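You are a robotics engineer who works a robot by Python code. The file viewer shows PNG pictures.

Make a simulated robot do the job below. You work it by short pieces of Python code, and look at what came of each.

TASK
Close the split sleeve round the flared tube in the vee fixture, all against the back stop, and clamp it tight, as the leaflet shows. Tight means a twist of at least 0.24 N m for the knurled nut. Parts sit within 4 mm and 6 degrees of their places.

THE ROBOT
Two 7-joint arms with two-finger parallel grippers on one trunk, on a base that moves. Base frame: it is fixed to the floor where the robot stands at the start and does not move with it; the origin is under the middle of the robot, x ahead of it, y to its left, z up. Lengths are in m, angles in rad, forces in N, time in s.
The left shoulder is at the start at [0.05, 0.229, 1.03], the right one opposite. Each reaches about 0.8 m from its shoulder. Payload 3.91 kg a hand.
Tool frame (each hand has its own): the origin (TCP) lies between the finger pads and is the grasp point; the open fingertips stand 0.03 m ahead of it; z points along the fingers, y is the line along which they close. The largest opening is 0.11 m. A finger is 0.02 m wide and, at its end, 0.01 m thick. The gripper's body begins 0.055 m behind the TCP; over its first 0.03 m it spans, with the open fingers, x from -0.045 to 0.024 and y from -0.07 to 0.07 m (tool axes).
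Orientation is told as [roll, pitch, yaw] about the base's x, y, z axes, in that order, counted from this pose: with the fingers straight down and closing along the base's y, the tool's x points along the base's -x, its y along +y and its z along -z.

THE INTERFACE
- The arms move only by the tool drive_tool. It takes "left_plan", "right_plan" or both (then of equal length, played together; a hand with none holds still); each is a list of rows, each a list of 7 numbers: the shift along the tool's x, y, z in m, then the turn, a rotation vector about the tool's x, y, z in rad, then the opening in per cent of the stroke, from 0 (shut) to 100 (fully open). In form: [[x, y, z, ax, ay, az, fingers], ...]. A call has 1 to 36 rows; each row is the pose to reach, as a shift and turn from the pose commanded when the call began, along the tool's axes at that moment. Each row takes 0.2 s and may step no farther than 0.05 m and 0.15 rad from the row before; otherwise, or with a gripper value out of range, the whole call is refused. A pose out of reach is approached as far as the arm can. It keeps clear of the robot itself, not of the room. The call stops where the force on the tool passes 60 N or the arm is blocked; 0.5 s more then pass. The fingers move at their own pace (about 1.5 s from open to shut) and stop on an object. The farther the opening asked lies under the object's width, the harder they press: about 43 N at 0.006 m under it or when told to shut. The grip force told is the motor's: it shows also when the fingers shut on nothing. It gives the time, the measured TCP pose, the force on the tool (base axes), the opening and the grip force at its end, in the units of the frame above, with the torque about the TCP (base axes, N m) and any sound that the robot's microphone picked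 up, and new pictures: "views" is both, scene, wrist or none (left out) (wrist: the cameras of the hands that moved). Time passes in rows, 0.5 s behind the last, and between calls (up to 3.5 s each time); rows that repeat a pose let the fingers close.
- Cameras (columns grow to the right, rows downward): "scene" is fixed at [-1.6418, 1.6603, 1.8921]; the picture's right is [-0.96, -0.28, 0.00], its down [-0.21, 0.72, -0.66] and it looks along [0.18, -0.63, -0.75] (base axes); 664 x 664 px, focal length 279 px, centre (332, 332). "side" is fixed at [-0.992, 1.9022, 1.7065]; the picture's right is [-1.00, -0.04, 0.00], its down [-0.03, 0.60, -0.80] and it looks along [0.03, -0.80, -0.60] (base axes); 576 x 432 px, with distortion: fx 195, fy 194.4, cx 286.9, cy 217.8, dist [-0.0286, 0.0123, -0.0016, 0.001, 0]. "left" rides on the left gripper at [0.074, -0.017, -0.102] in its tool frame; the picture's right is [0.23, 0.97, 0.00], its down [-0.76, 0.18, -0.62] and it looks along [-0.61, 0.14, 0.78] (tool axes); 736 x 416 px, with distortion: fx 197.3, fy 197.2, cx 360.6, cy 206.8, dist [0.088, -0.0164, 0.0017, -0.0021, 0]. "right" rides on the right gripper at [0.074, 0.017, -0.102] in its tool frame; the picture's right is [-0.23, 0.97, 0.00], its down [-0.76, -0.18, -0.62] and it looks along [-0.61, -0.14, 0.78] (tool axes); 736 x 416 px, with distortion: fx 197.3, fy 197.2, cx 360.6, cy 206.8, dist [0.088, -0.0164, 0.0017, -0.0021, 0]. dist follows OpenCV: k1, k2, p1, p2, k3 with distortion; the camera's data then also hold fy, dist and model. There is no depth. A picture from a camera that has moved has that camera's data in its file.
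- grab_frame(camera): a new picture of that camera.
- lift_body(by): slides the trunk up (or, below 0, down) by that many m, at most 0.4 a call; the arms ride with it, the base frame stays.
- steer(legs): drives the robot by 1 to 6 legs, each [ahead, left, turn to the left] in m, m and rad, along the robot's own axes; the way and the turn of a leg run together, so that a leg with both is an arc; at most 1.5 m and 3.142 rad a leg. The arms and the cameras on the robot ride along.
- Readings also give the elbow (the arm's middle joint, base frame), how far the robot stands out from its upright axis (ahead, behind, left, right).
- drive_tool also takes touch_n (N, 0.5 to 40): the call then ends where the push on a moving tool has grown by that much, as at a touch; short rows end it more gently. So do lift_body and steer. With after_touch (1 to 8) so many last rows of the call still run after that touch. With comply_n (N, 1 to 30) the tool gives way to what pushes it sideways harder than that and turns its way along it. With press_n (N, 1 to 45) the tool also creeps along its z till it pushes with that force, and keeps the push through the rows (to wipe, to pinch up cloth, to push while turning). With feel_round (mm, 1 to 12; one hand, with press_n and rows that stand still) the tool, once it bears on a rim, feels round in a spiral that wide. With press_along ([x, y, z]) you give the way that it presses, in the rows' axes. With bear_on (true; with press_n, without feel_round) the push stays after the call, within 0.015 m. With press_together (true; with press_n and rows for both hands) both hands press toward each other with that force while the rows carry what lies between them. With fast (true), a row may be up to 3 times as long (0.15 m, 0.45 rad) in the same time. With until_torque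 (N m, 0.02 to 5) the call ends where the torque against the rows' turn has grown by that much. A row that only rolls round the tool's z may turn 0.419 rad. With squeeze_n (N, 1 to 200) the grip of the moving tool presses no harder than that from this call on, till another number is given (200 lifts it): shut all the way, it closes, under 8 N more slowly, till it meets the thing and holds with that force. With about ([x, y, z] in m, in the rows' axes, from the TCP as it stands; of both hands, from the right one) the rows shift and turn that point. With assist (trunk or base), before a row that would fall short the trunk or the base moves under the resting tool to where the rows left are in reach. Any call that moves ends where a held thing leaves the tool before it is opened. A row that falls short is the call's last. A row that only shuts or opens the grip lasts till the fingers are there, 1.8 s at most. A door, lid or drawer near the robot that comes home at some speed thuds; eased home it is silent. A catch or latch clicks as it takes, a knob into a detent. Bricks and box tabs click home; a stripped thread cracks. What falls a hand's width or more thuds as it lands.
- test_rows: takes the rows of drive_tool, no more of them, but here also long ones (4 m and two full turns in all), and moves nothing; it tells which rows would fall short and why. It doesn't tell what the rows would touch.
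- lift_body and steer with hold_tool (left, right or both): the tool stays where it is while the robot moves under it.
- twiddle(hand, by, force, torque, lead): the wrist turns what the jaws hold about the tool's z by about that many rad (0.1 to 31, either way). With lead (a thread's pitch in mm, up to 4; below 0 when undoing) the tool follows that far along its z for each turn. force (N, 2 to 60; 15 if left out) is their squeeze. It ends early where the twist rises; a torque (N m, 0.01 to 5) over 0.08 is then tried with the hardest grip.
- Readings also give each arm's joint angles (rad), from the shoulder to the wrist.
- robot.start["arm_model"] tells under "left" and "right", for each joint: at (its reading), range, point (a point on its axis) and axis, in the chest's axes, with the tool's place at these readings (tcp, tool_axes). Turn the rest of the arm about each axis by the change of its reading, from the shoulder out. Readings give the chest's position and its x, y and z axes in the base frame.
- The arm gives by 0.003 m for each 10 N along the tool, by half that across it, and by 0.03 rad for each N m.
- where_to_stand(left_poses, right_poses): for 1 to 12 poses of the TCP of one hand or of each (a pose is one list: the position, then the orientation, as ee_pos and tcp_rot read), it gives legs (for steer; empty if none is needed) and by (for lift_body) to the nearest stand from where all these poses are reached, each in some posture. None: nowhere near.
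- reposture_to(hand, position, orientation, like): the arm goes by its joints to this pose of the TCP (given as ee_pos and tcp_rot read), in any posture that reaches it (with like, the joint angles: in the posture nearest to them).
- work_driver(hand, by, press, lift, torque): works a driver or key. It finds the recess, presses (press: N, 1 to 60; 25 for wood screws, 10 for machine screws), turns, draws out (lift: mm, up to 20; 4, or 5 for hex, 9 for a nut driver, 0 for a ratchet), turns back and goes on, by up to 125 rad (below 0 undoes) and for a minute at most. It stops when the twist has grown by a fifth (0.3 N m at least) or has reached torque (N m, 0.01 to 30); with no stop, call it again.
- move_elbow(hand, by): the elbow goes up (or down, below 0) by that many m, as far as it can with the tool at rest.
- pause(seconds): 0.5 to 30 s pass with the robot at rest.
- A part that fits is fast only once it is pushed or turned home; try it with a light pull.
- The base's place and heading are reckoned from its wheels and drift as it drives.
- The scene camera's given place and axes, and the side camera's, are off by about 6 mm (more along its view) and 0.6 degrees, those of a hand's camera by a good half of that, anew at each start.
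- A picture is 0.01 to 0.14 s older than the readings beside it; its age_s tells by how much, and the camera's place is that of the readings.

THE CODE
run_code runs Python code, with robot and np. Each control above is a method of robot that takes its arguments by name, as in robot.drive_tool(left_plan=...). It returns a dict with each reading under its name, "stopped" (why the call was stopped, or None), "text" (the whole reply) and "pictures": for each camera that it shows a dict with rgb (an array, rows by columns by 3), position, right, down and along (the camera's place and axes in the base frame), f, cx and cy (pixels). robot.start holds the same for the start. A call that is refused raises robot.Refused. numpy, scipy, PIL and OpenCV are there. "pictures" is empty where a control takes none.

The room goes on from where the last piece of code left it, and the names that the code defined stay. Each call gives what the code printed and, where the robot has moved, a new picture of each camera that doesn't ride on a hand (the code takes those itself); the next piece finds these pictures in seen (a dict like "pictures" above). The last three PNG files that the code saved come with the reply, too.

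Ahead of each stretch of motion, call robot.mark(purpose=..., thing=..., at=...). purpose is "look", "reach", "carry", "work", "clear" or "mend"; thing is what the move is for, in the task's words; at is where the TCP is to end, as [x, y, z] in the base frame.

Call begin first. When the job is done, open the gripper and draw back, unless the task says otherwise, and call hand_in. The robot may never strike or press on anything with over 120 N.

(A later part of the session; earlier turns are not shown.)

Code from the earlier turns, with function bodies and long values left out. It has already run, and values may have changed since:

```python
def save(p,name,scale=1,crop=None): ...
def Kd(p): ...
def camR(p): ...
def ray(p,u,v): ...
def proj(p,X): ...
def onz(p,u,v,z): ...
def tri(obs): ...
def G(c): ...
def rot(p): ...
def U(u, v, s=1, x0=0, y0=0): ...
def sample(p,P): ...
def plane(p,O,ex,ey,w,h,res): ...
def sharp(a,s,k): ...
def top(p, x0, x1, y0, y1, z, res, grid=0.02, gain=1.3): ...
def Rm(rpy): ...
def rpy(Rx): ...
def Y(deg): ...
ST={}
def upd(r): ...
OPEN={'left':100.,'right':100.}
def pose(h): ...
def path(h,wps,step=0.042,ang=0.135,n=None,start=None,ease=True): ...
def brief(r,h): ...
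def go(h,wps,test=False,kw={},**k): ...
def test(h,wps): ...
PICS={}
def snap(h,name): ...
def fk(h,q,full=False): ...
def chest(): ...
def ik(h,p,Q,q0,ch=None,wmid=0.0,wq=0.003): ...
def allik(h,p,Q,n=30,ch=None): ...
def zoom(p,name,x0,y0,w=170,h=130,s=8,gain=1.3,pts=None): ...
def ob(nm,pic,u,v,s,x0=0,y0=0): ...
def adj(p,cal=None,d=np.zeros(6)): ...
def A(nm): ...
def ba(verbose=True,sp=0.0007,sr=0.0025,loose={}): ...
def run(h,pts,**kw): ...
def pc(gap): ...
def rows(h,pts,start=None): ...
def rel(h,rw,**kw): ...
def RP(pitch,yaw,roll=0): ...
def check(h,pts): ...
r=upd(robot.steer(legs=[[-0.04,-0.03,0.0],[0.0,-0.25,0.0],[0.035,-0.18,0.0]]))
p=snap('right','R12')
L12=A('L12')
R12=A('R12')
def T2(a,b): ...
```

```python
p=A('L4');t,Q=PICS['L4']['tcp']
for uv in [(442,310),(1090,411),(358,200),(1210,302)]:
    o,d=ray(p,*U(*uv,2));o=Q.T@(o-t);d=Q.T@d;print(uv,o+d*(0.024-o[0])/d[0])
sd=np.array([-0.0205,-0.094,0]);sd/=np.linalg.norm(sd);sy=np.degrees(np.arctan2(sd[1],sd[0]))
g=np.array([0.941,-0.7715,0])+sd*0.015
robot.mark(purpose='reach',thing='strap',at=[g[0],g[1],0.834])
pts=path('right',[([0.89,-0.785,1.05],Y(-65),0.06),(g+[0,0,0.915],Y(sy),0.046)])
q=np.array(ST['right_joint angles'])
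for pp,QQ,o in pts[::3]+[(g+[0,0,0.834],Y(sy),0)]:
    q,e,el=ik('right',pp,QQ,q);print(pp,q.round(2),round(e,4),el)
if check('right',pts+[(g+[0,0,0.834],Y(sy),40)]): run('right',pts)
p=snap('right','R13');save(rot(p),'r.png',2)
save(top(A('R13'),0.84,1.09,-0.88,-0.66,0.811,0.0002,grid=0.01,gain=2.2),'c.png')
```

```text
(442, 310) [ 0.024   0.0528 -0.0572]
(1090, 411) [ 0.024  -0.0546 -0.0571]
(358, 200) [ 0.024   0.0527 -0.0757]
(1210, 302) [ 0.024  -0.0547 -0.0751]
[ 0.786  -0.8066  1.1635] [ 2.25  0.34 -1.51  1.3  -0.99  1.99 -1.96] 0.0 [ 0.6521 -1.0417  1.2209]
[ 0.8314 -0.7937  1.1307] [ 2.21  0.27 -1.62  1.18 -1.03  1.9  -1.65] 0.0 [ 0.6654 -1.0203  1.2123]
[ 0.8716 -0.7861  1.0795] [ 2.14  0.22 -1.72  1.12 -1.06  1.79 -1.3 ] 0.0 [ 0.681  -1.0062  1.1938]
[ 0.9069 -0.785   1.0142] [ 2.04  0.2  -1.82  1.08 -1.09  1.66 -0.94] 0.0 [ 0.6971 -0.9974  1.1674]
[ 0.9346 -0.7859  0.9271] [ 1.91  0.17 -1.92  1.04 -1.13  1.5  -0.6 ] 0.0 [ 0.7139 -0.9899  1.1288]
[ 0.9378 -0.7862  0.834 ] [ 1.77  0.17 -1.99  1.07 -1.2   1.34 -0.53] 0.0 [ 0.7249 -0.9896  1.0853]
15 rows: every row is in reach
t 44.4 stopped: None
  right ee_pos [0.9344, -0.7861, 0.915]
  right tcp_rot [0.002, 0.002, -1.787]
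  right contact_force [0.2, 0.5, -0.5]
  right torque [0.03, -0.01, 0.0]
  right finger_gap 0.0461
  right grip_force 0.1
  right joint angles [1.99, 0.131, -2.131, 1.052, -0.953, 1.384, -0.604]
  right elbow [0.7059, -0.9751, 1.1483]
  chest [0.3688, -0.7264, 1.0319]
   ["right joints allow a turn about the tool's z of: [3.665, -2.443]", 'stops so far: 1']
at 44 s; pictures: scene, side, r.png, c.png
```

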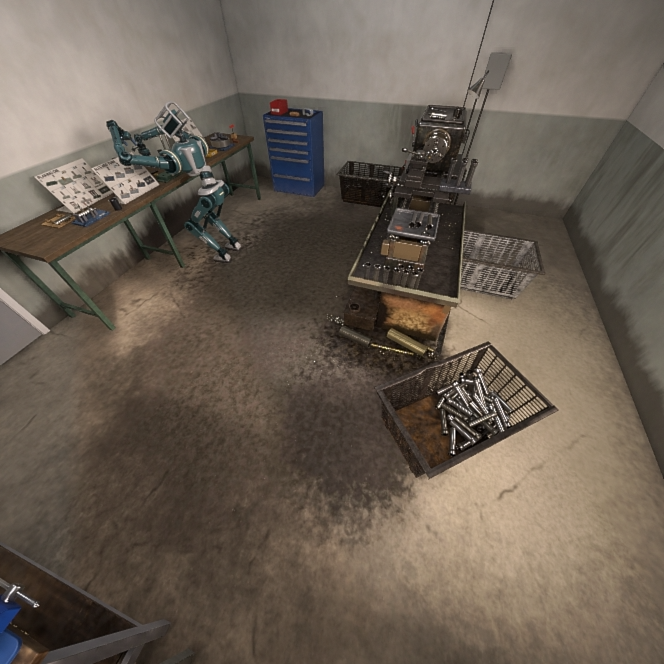

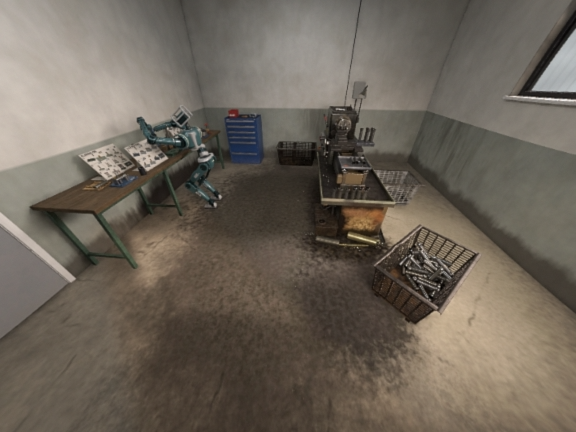

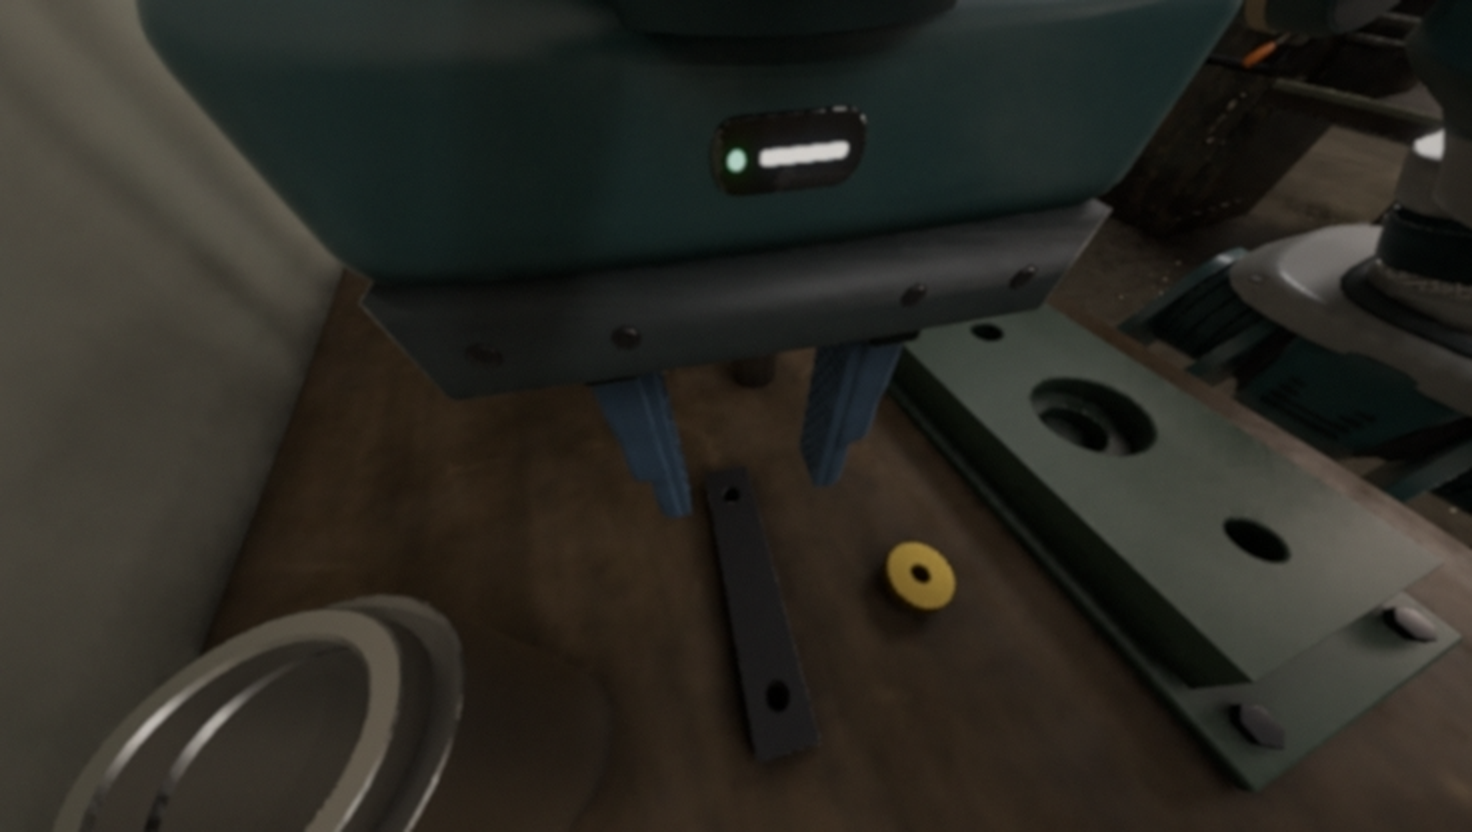

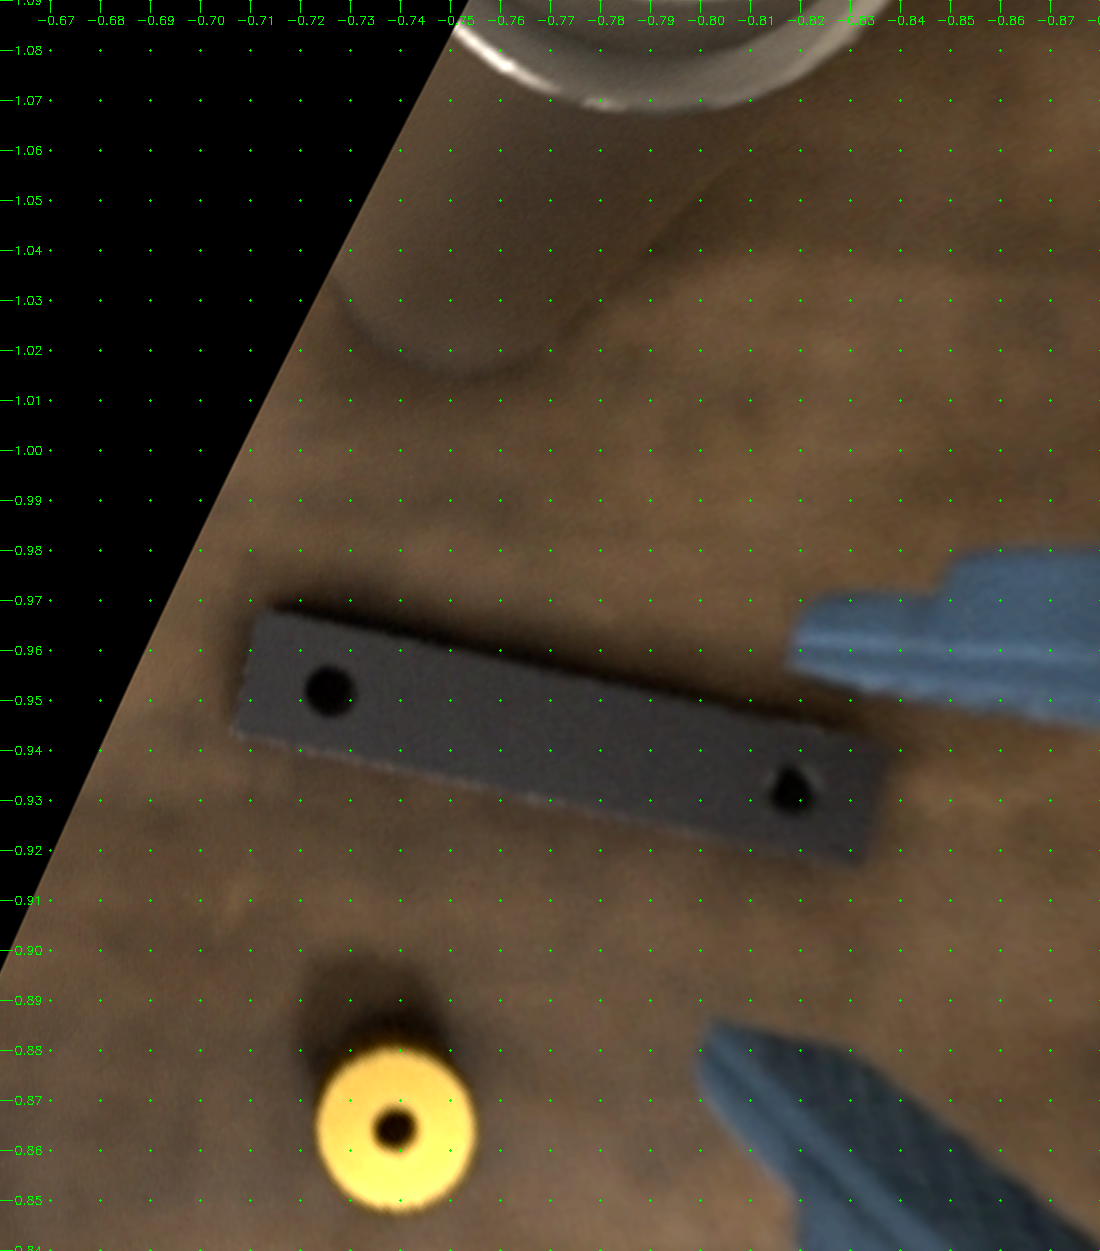

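```python
p=A('R13');t,Q=PICS['R13']['tcp']
for uv in [(691,514),(813,486),(801,447)]:
    o,d=ray(p,*U(*uv,2));o=Q.T@(o-t);d=Q.T@d;print(uv,o+d*(0.03-o[2])/d[2])
h1=np.array([0.952,-0.726,0]);h2=np.array([0.932,-0.818,0]);sd=(h2-h1)/np.linalg.norm(h2-h1);sy=np.degrees(np.arctan2(sd[1],sd[0]))
g=(h1+h2)/2+sd*0.012;print(g,sy)
robot.mark(purpose='reach',thing='strap',at=[g[0],g[1],0.834])
go('right',[(g+[0,0,0.842],Y(sy),0.042)],step=0.024)
go('right',[(g+[0,0,0.826],Y(sy))],step=0.002,ease=False,kw=dict(touch_n=3))
p=snap('right','R14');zoom(p,'r.png',280,170,230,220,5,gain=1.8)
```

```text
(691, 514) [0.0102 0.0249 0.03  ]
(813, 486) [ 0.0095 -0.0211  0.03  ]
(801, 447) [-0.0083 -0.0222  0.03  ]
[ 0.9395 -0.7837  0.    ] -102.26477372789235
t 46.0 stopped: None
  right ee_pos [0.9411, -0.7837, 0.8429]
  right tcp_rot [0.0, -0.001, -1.786]
  right contact_force [-0.9, 0.1, 0.0]
  right torque [0.0, 0.01, 0.03]
  right finger_gap 0.0425
  right grip_force 0.2
  right joint angles [1.874, 0.105, -2.196, 1.044, -0.984, 1.255, -0.602]
  right elbow [0.7179, -0.9678, 1.1131]
  chest [0.3689, -0.7263, 1.0324]
   ["right joints allow a turn about the tool's z of: [3.665, -2.443]", 'stops so far: 1']
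t 48.3 stopped: stopped in row 9 (right hand): the force on the tool changed by as much as was asked; the commanded pose now lies on the row's line, as far along as the tool got
  right ee_pos [0.9414, -0.7845, 0.8302]
  right tcp_rot [0.0, 0.001, -1.788]
  right contact_force [-0.1, 0.6, -0.2]
  right torque [-0.01, -0.01, -0.01]
  right finger_gap 0.0425
  right grip_force 0.1
  right joint angles [1.854, 0.103, -2.201, 1.045, -0.997, 1.234, -0.597]
  right elbow [0.7207, -0.9665, 1.11]
  chest [0.3689, -0.7263, 1.0324]
   ["right joints allow a turn about the tool's z of: [3.665, -2.443]", 'stops so far: 1', "stopped in row 9 (right hand): the force on the tool changed by as much as was asked; the commanded pose now lies on the row's line, as far along as the tool got"]
at 48 s; pictures: scene, side, r.png
```

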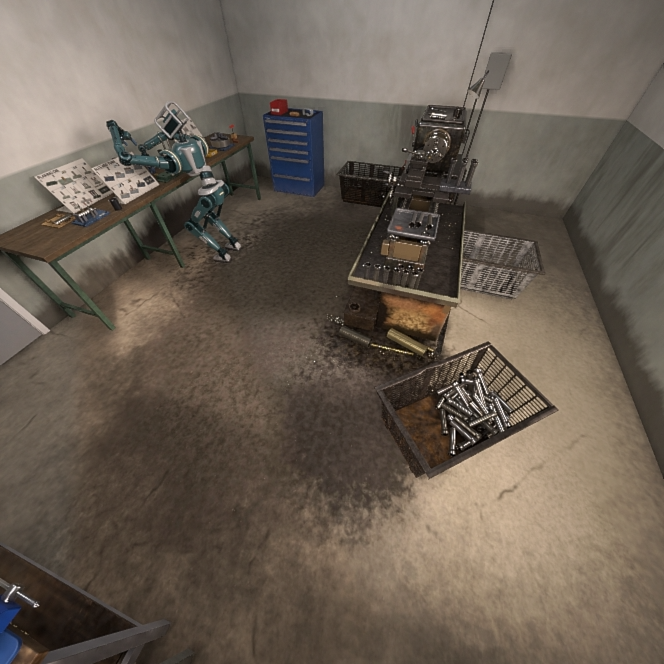

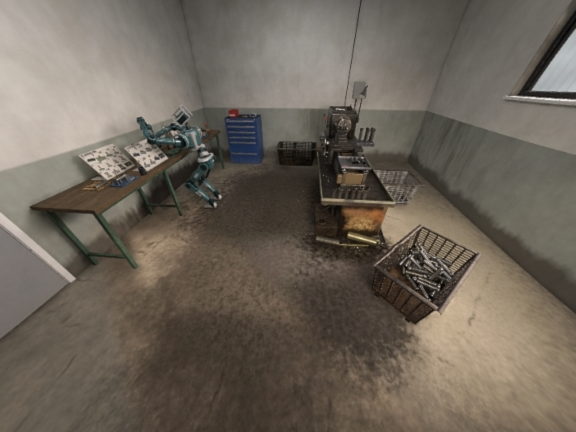

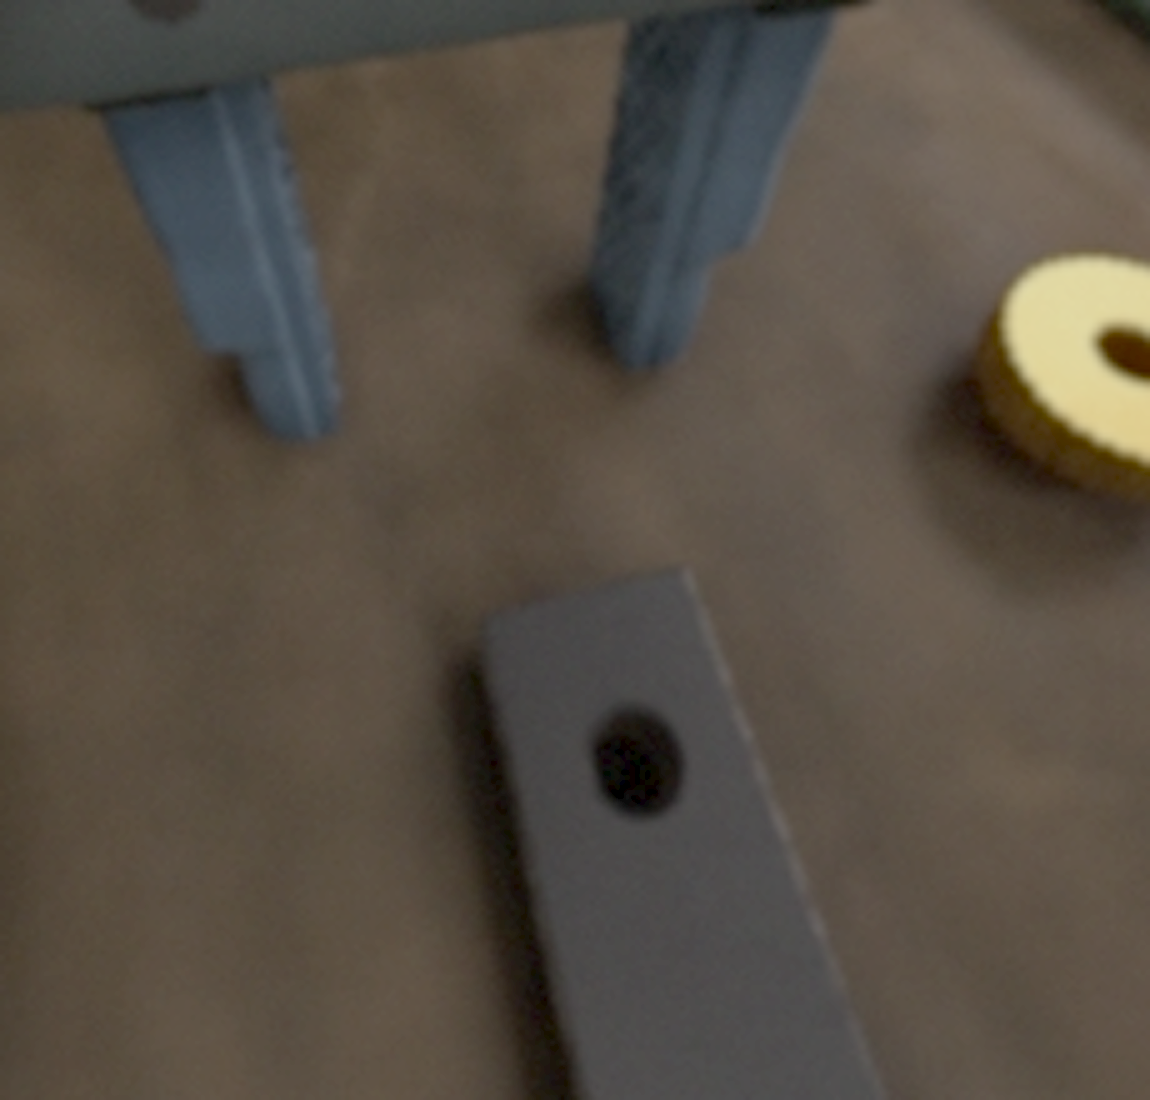

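```python
p=snap('right','R15');a=rot(p);save(np.clip(255*(a/255.)**(1/1.6),0,255),'r.png',2)
save(top(A('R15'),0.84,1.09,-0.88,-0.64,0.809,0.0002,grid=0.01,gain=2.2),'c.png')
p=snap('left','L15');zoom(p,'l.png',280,200,230,216,5,gain=1.6)
```

```text
at 48 s; pictures: r.png, c.png, l.png
```

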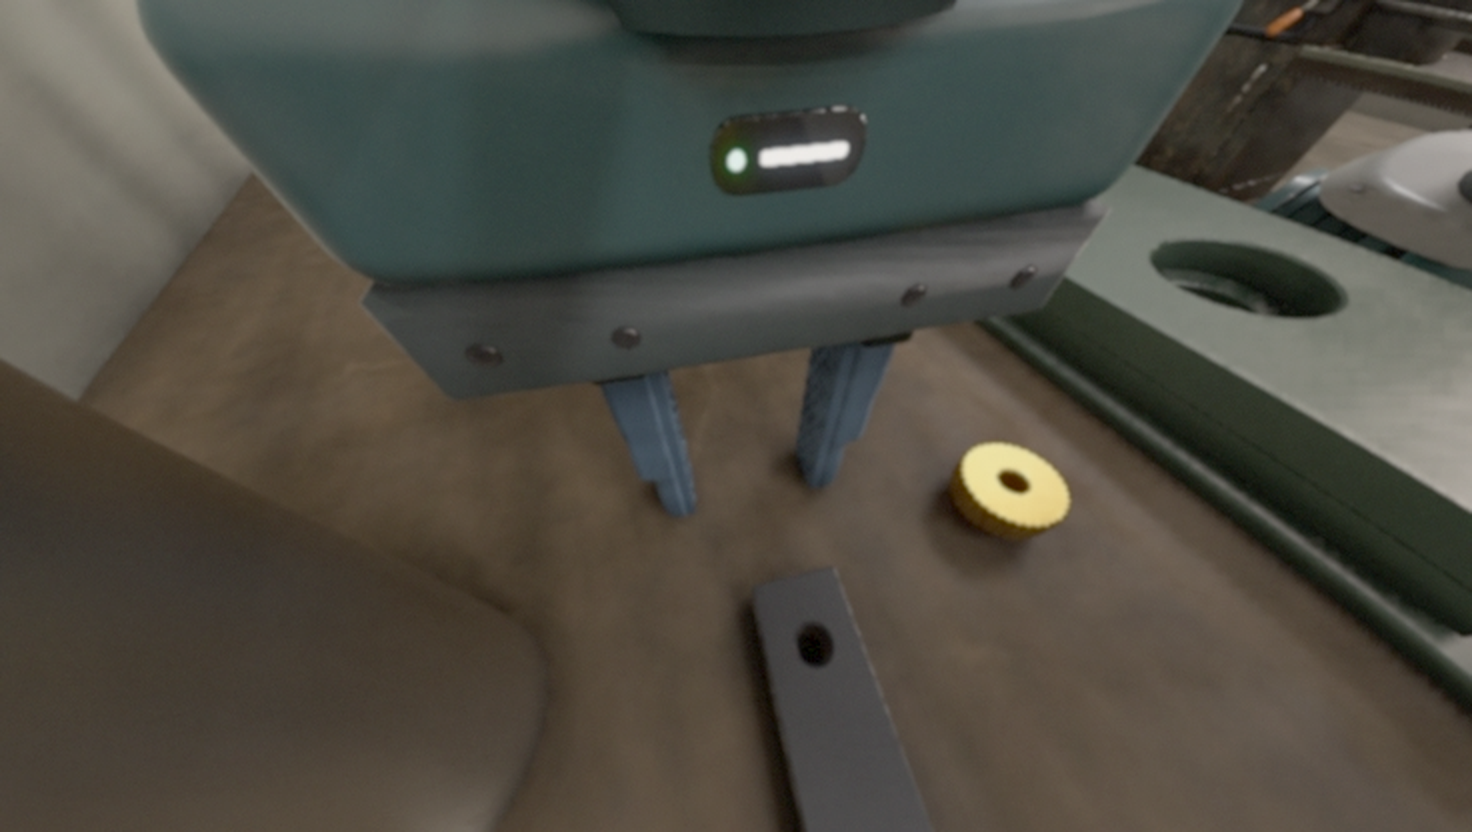

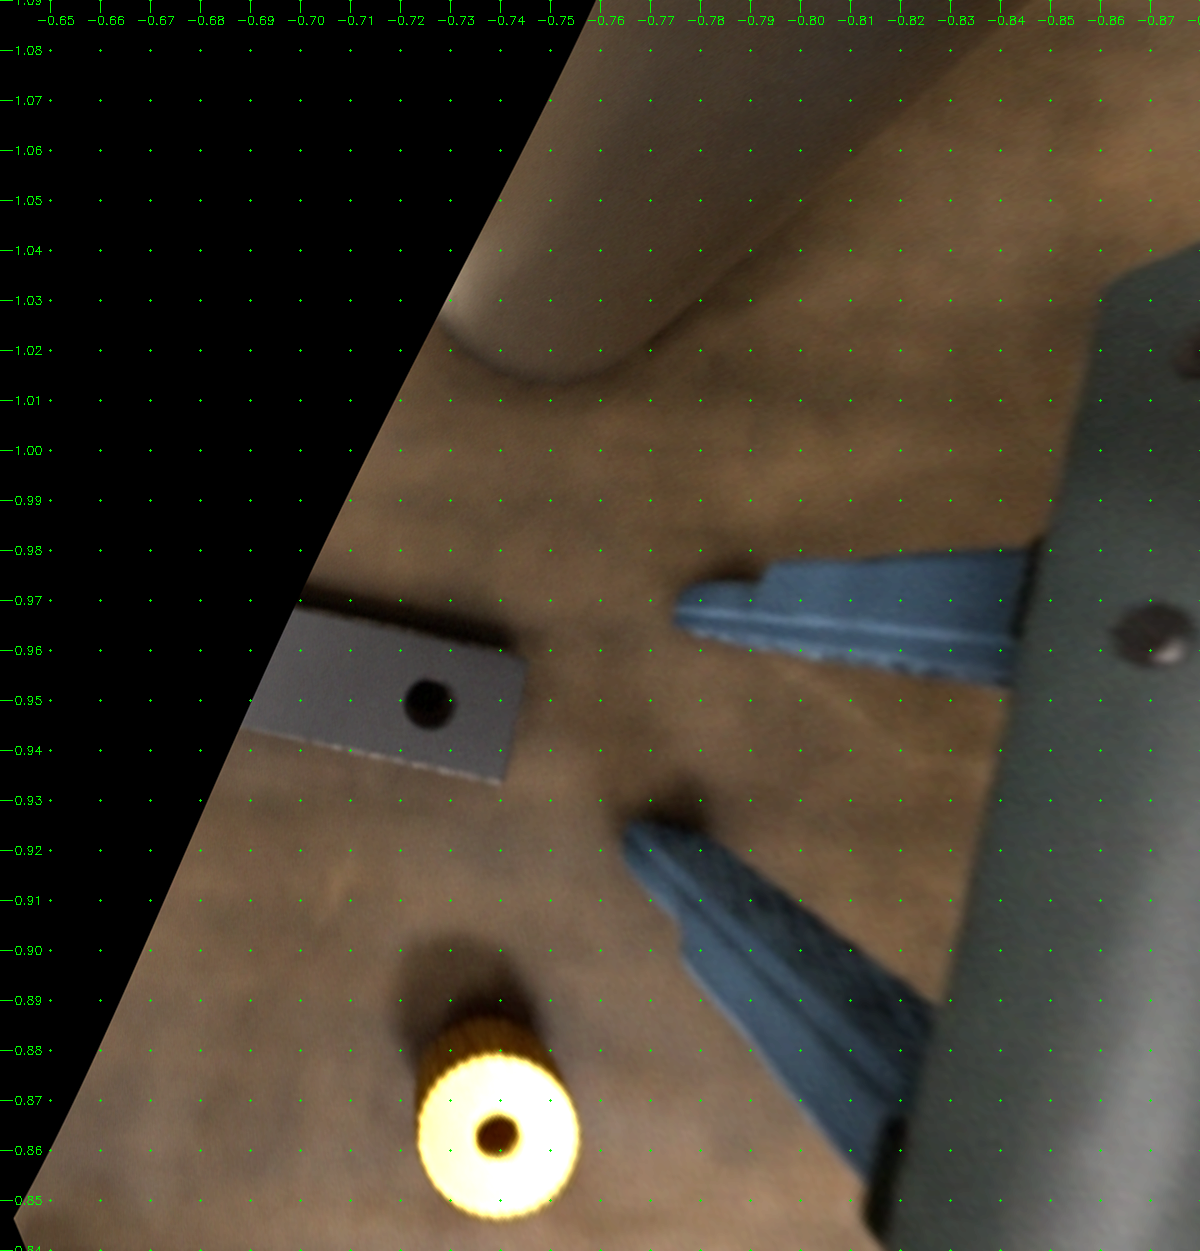

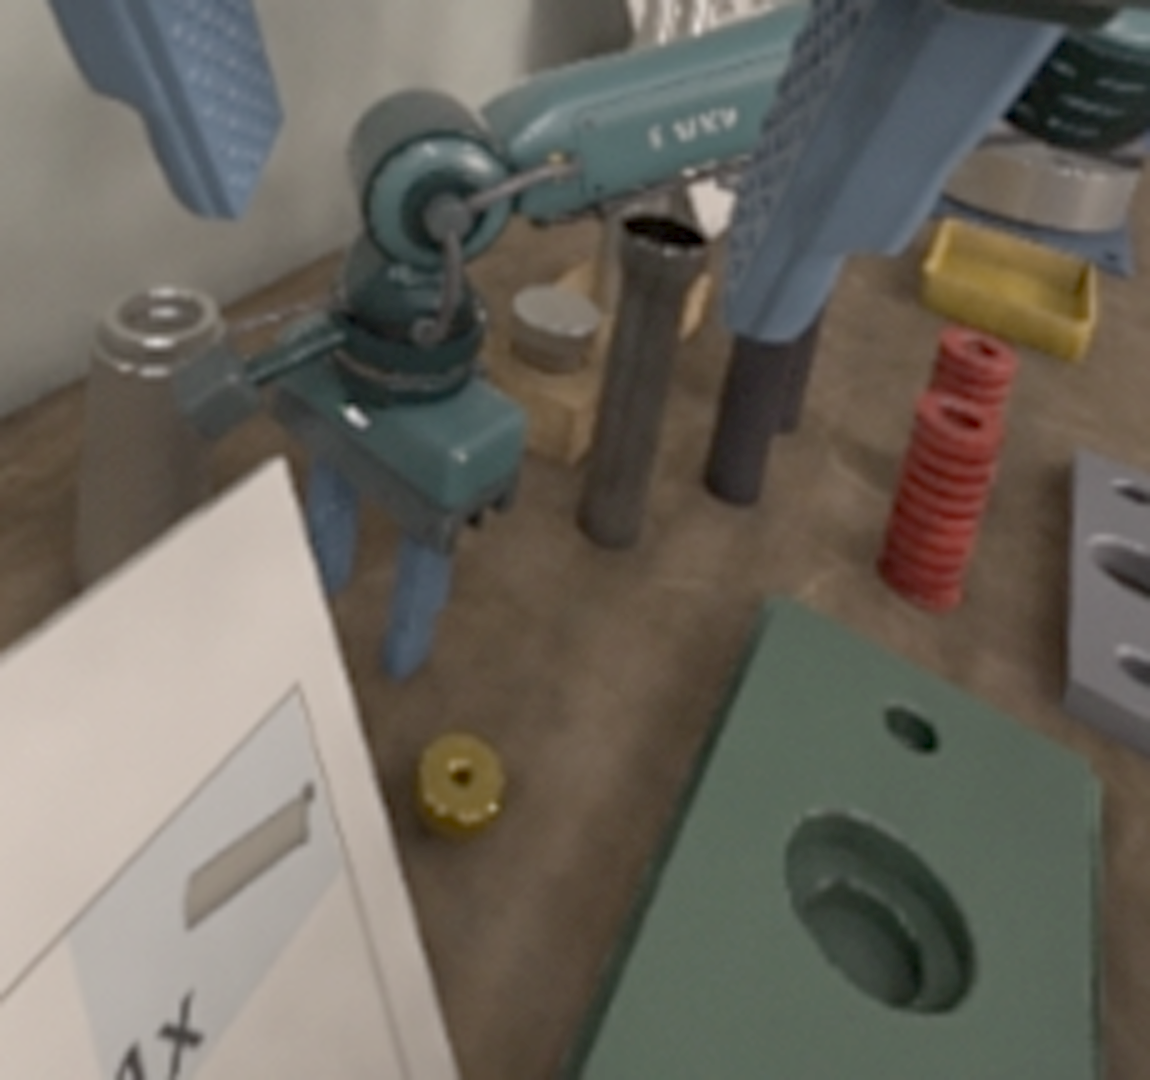

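```python
hf=np.array([0.9492,-0.7258,0]);g=hf-sd*(0.048-0.016)+np.array([-0.0019*0.977,0.0019*0.213,0]);print(g)
t,Q=pose('right')
pts=path('right',[(t+[0.001,0.008,0.018],Q),(g+[0,0,0.85],Y(sy))],step=0.03)
robot.mark(purpose='mend',thing='strap',at=[g[0],g[1],0.832])
if check('right',pts+[(g+[0,0,0.831],Y(sy),40)]):
    run('right',pts)
    p=snap('right','R16');a=rot(p);save(np.clip(255*(a/255.)**(1/1.6),0,255),'r.png',2)
    save(top(A('R16'),0.88,1.05,-0.80,-0.58,0.809,0.0002,grid=0.01,gain=2.2),'c.png')
```

```text
[ 0.9541 -0.6941  0.    ]
6 rows: every row is in reach
t 49.6 stopped: None
  right ee_pos [0.9534, -0.6938, 0.8501]
  right tcp_rot [-0.009, -0.004, -1.777]
  right contact_force [-0.2, -0.6, 1.2]
  right torque [-0.02, -0.03, 0.0]
  right finger_gap 0.0425
  right grip_force 0.1
  right joint angles [1.747, -0.213, -2.133, 0.576, -0.963, 1.421, -0.668]
  right elbow [0.7179, -0.8735, 1.075]
  chest [0.3689, -0.7263, 1.0324]
   ["right joints allow a turn about the tool's z of: [3.665, -2.269]", 'stops so far: 1']
at 50 s; pictures: scene, side, r.png, c.png
```

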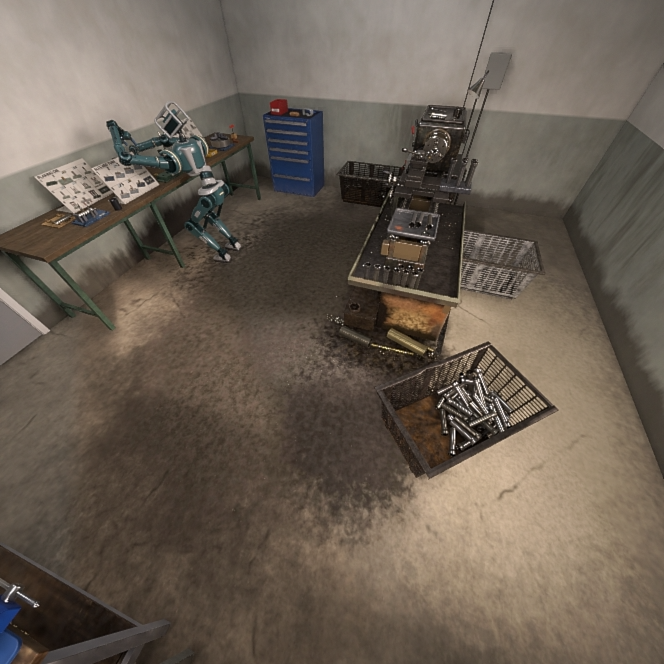

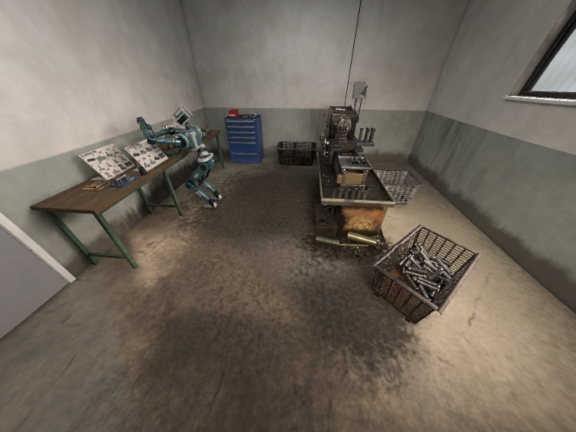

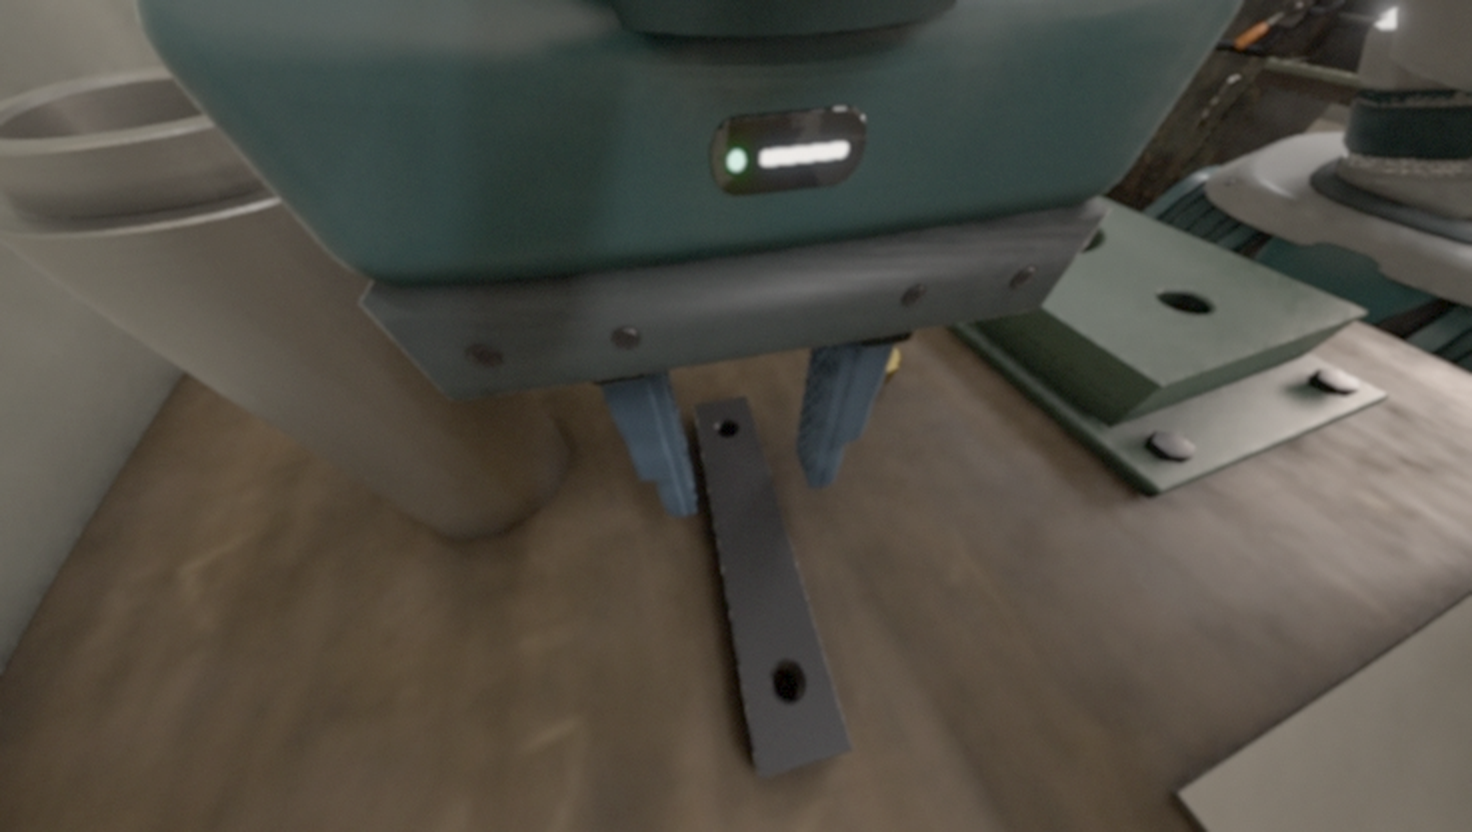

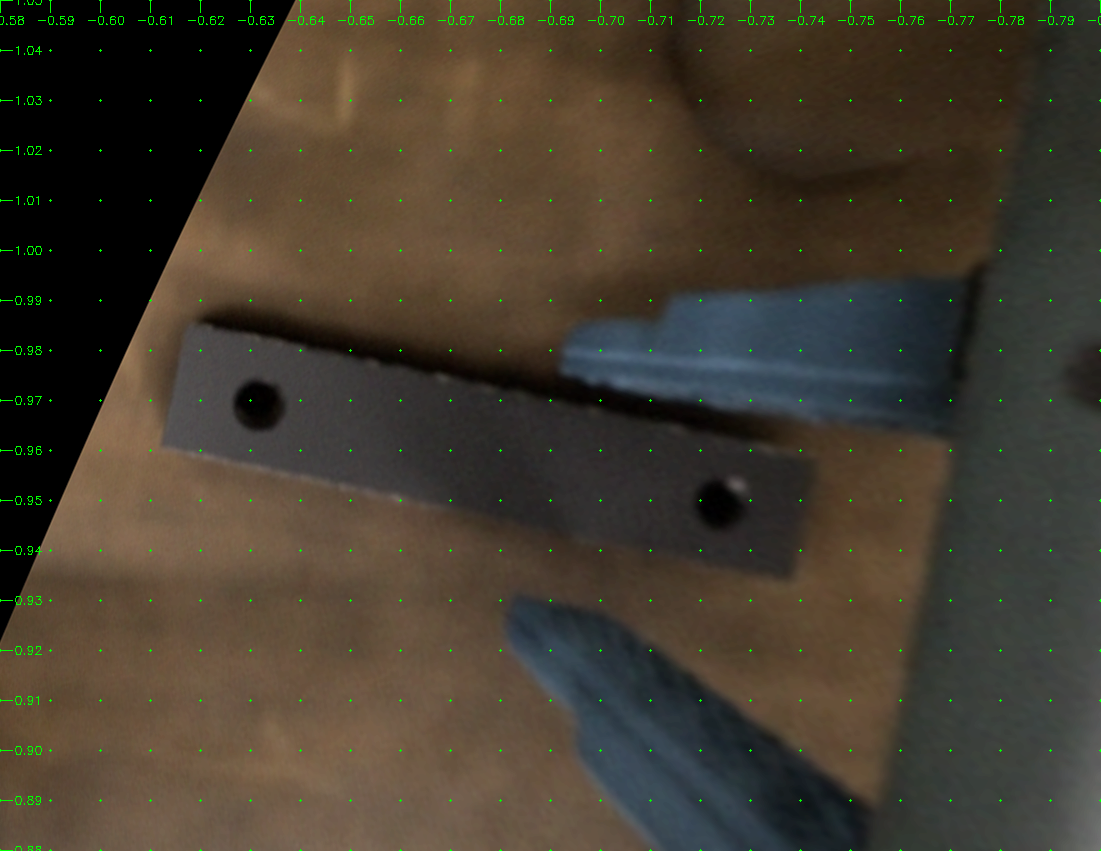

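```python
g=np.array([0.9541,-0.6930,0.8318]);Qg=Y(-102.1)
robot.mark(purpose='reach',thing='strap',at=g.tolist())
pts=path('right',[(g,Qg)],step=0.008)
pts+=[(g,Qg,OPEN['right'])]+[(g,Qg,pc(0.015))]*2
run('right',pts)
p=snap('right','R17');a=rot(p);save(np.clip(255*(a/255.)**(1/1.6),0,255),'r.png',2)
```

```text
t 51.6 stopped: None
  right ee_pos [0.953, -0.692, 0.8303]
  right tcp_rot [0.006, 0.006, -1.785]
  right contact_force [1.4, -0.7, 0.3]
  right torque [-0.01, -0.01, -0.02]
  right finger_gap 0.0255
  right grip_force 42.8
  right joint angles [1.726, -0.199, -2.143, 0.614, -0.983, 1.363, -0.639]
  right elbow [0.7159, -0.8766, 1.0692]
  chest [0.3676, -0.7267, 1.0344]
   ["right joints allow a turn about the tool's z of: [3.665, -2.269]", 'stops so far: 1']
at 52 s; pictures: scene, side, r.png
```

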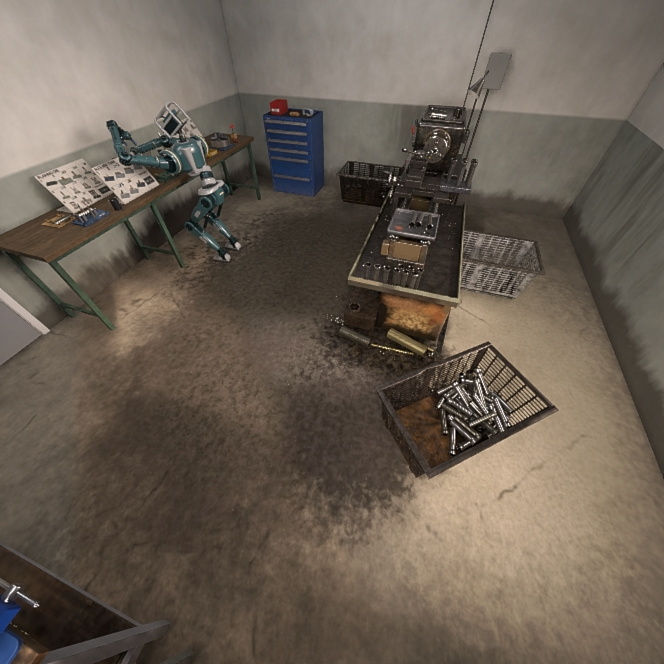

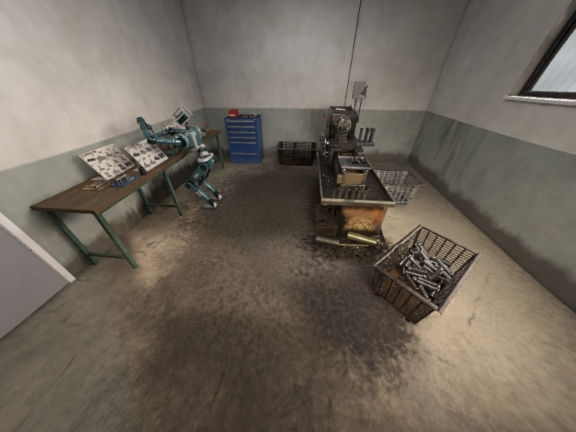

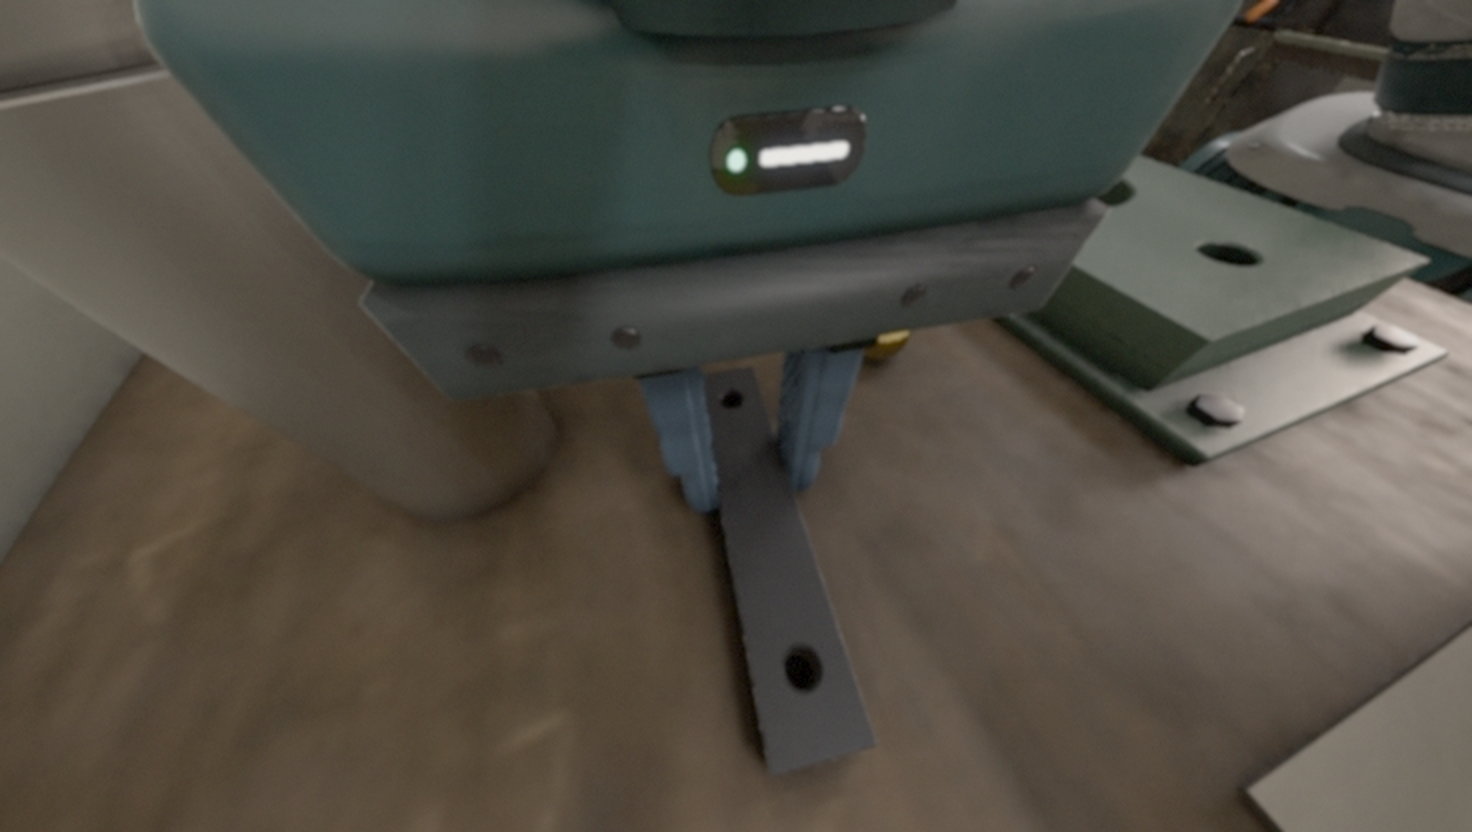

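```python
LEAF=[np.array([0.8592,-0.150,1.063]),np.array([0.844,-0.569,1.063]),np.array([0.709,-0.147,0.803])]
def dleaf(X):
    o=LEAF[0];e1=LEAF[1]-o;e2=LEAF[2]-o
    a=np.clip((X-o)@e1/(e1@e1),0,1);b=np.clip((X-o)@e2/(e2@e2),0,1)
    return np.linalg.norm(X-o-a*e1-b*e2)
def spheres(h,q,ch=None):
    c,C=ch or chest();a,B,pts=fk(h,q,True);a=C@a+c;B=C@B;pts=pts@C.T+c;s=1 if h=='right' else -1
    out=[('up',pts[1]+(pts[3]-pts[1])*k,0.06) for k in (0.5,0.75,1)]+[('fore',pts[3]+(pts[5]-pts[3])*k,0.045) for k in (0.2,0.4,0.6,0.8,1)]
    for nm,v,r_ in [('wr',(0,0,-0.135),0.04),('b',(-0.01,0.035,-0.082),0.04),('b',(-0.01,-0.035,-0.082),0.04),('cam',(0.081,0.018*s,-0.111),0.021),('f',(0,0.03,0.018),0.016),('f',(0,-0.03,0.018),0.016)]: out.append((nm,a+B@np.array(v),r_))
    return out
def clear(h,pts,obst=(),q=None,ch=None,every=2):
    q=np.array(ST[h+'_joint angles']) if q is None else q;best={}
    for i,(pp,QQ,o) in enumerate(pts):
        if i%every and i!=len(pts)-1: continue
        q,e,el=ik(h,pp,QQ,q,ch=ch)
        for nm,X,r_ in spheres(h,q,ch):
            ds={'leaf':dleaf(X)-r_}
            for on,(x,y,zt,rr) in obst: ds[on]=np.hypot(max(0,np.hypot(X[0]-x,X[1]-y)-rr),max(0,X[2]-zt))-r_
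            for k,d in ds.items():
                if d<best.get(k,(9,))[0]: best[k]=(round(float(d),3),nm,i)
    print(h,'end q',q.round(2),'err',round(e,4),'elbow',el.round(3),best);return q
OB=[('tube',(0.868,-0.915,0.972,0.023)),('die',(1.043,-0.752,0.926,0.028)),('sp1',(0.82,-0.985,0.915,0.016)),('spring',(0.725,-0.984,0.902,0.02)),('rod',(0.945,-1.06,1.12,0.01)),('rod2',(0.945,-1.14,1.12,0.01)),('green',(0.73,-0.82,0.838,0.09))]
t,Q=pose('right')
pr=path('right',[(t+[-0.004,-0.002,0.06],Q),([0.88,-0.77,1.04],Y(-80)),([0.77,-0.95,1.125],Y(-40)),([0.72,-1.07,1.135],Y(-15))])
clear('right',pr,OB)
HD=-42;TILT=22;hv=np.array([np.cos(np.radians(HD)),np.sin(np.radians(HD)),0]);TUBE=np.array([0.868,-0.915,0])
QT=RP(-(90-TILT),HD)
pre=TUBE-hv*0.095+[0,0,0.955]
pl=path('left',[([0.785,-0.72,1.11],RP(-55,-56)),(pre,QT,0.062)])
q=clear('left',pl,OB)
clear('left',[(TUBE-hv*0.0256+[0,0,0.909],QT,0)],OB,q=q)
print(len(pr),len(pl));check('right',pr);check('left',pl+[(TUBE-hv*0.0256+[0,0,0.909],QT,50)])
```

```text
right end q [ 2.76  1.05 -2.13  1.7  -0.96  2.01 -2.25] err 0.0 elbow [ 0.495 -1.215  1.188] {'leaf': (0.106, 'cam', 4), 'tube': (0.095, 'fore', 0), 'die': (0.006, 'b', 0), 'sp1': (0.154, 'up', 0), 'spring': (0.136, 'up', 0), 'rod': (0.164, 'b', 12), 'rod2': (0.197, 'b', 14), 'green': (0.125, 'b', 0)}
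left end q [ 1.51  0.25 -1.55  2.08  0.4  -1.14  1.34] err 0.0 elbow [ 0.72  -0.438  1.017] {'leaf': (0.028, 'up', 9), 'tube': (0.045, 'f', 9), 'die': (0.188, 'f', 9), 'sp1': (0.079, 'f', 9), 'spring': (0.093, 'f', 9), 'rod': (0.208, 'f', 9), 'rod2': (0.273, 'f', 9), 'green': (0.062, 'cam', 9)}
left end q [ 1.43  0.11 -1.61  1.77  0.31 -0.96  1.32] err 0.0 elbow [ 0.723 -0.48   0.991] {'leaf': (0.012, 'up', 0), 'tube': (-0.008, 'f', 0), 'die': (0.166, 'f', 0), 'sp1': (0.026, 'f', 0), 'spring': (0.069, 'b', 0), 'rod': (0.139, 'f', 0), 'rod2': (0.207, 'f', 0), 'green': (0.016, 'cam', 0)}
16 10
16 rows: every row is in reach
11 rows: left hand would fall short: row 6, 7, 8, 9, 10, 11 (row 6: the arm would meet the other arm; short by 0.035 m and 0.07 rad; another posture of the arm reaches the last pose; with assist the robot looks for a place from which the rows are in reach)
at 52 s; pictures: scene, side
```

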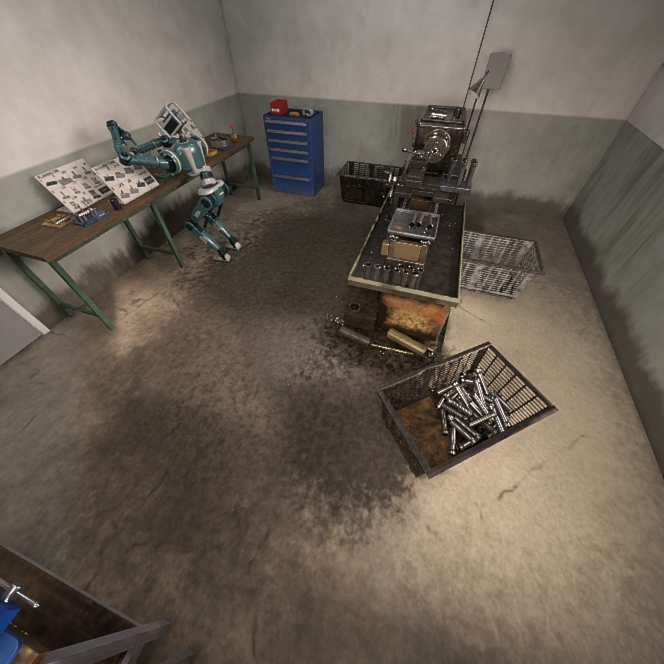

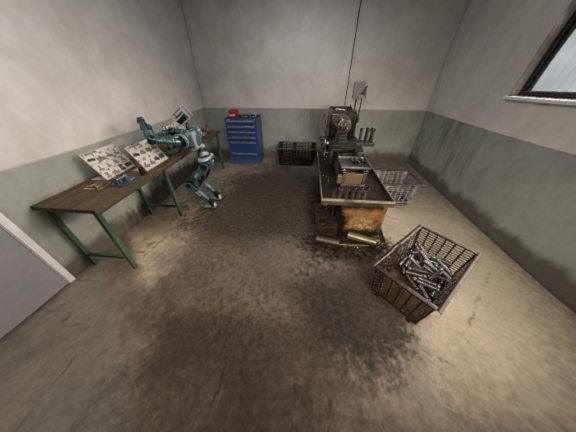

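```python
robot.mark(purpose='carry',thing='strap',at=[0.72,-1.07,1.14])
r=upd(robot.lift_body(by=0.10));brief(r,'right');print(r['left_ee_pos'],r['robot x, y, heading'],r['stands out'])
t,Q=pose('right')
pr=path('right',[([0.89,-0.76,1.04],Y(-80)),([0.77,-0.95,1.125],Y(-42)),([0.72,-1.07,1.14],Y(-20))])
clear('right',pr,OB)
pl=path('left',[([0.785,-0.73,1.13],RP(-55,-56)),(pre,QT,0.062)])
q=clear('left',pl,OB)
clear('left',[(TUBE-hv*0.0256+[0,0,0.909],QT,0)],OB,q=q)
def both(pl,pr,dl=0,dr=0):
    hl=(*pose('left'),OPEN['left']);hr=(*pose('right'),OPEN['right'])
    a=[hl]*dl+pl;b=[hr]*dr+pr;n=max(len(a),len(b));a+=[a[-1]]*(n-len(a));b+=[b[-1]]*(n-len(b))
    return dict(left_plan=rows('left',a),right_plan=rows('right',b))
B=both(pl,pr,dl=7);print(len(B['left_plan']),robot.test_rows(**B)['text'])
```

```text
t 53.4 stopped: None
  right ee_pos [0.9521, -0.6927, 0.9304]
  right tcp_rot [0.003, -0.001, -1.784]
  right contact_force [-0.3, 0.4, -2.9]
  right torque [-0.06, 0.0, 0.02]
  right finger_gap 0.0255
  right grip_force 43.2
  right joint angles [1.712, -0.201, -2.107, 0.599, -1.023, 1.386, -0.641]
  right elbow [0.718, -0.8743, 1.1653]
  chest [0.3686, -0.7272, 1.1318]
   ['stops so far: 1']
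[0.8097, -0.5573, 1.2364] [0.3668, -0.7252, 0.009] [0.646, 0.295, 0.529, 0.295]
right end q [ 2.41  1.25 -1.87  1.94 -1.14  1.94 -2.05] err 0.0 elbow [ 0.504 -1.244  1.213] {'leaf': (0.111, 'cam', 2), 'tube': (0.103, 'f', 6), 'die': (0.04, 'f', 0), 'sp1': (0.176, 'f', 6), 'spring': (0.186, 'f', 8), 'rod': (0.163, 'b', 10), 'rod2': (0.199, 'b', 13), 'green': (0.146, 'f', 0)}
left end q [ 1.18  0.26 -1.58  2.02  0.09 -1.08  1.27] err 0.0 elbow [ 0.698 -0.435  1.015] {'leaf': (0.047, 'up', 10), 'tube': (0.045, 'f', 10), 'die': (0.188, 'f', 10), 'sp1': (0.079, 'f', 10), 'spring': (0.093, 'f', 10), 'rod': (0.208, 'f', 10), 'rod2': (0.273, 'f', 10), 'green': (0.062, 'cam', 10)}
left end q [ 1.13  0.11 -1.6   1.67  0.03 -0.88  1.28] err 0.0 elbow [ 0.697 -0.481  0.999] {'leaf': (0.038, 'up', 0), 'tube': (-0.008, 'f', 0), 'die': (0.166, 'f', 0), 'sp1': (0.026, 'f', 0), 'spring': (0.069, 'b', 0), 'rod': (0.139, 'f', 0), 'rod2': (0.207, 'f', 0), 'green': (0.016, 'cam', 0)}
18 every row is in reach
at 53 s; pictures: scene, side
```

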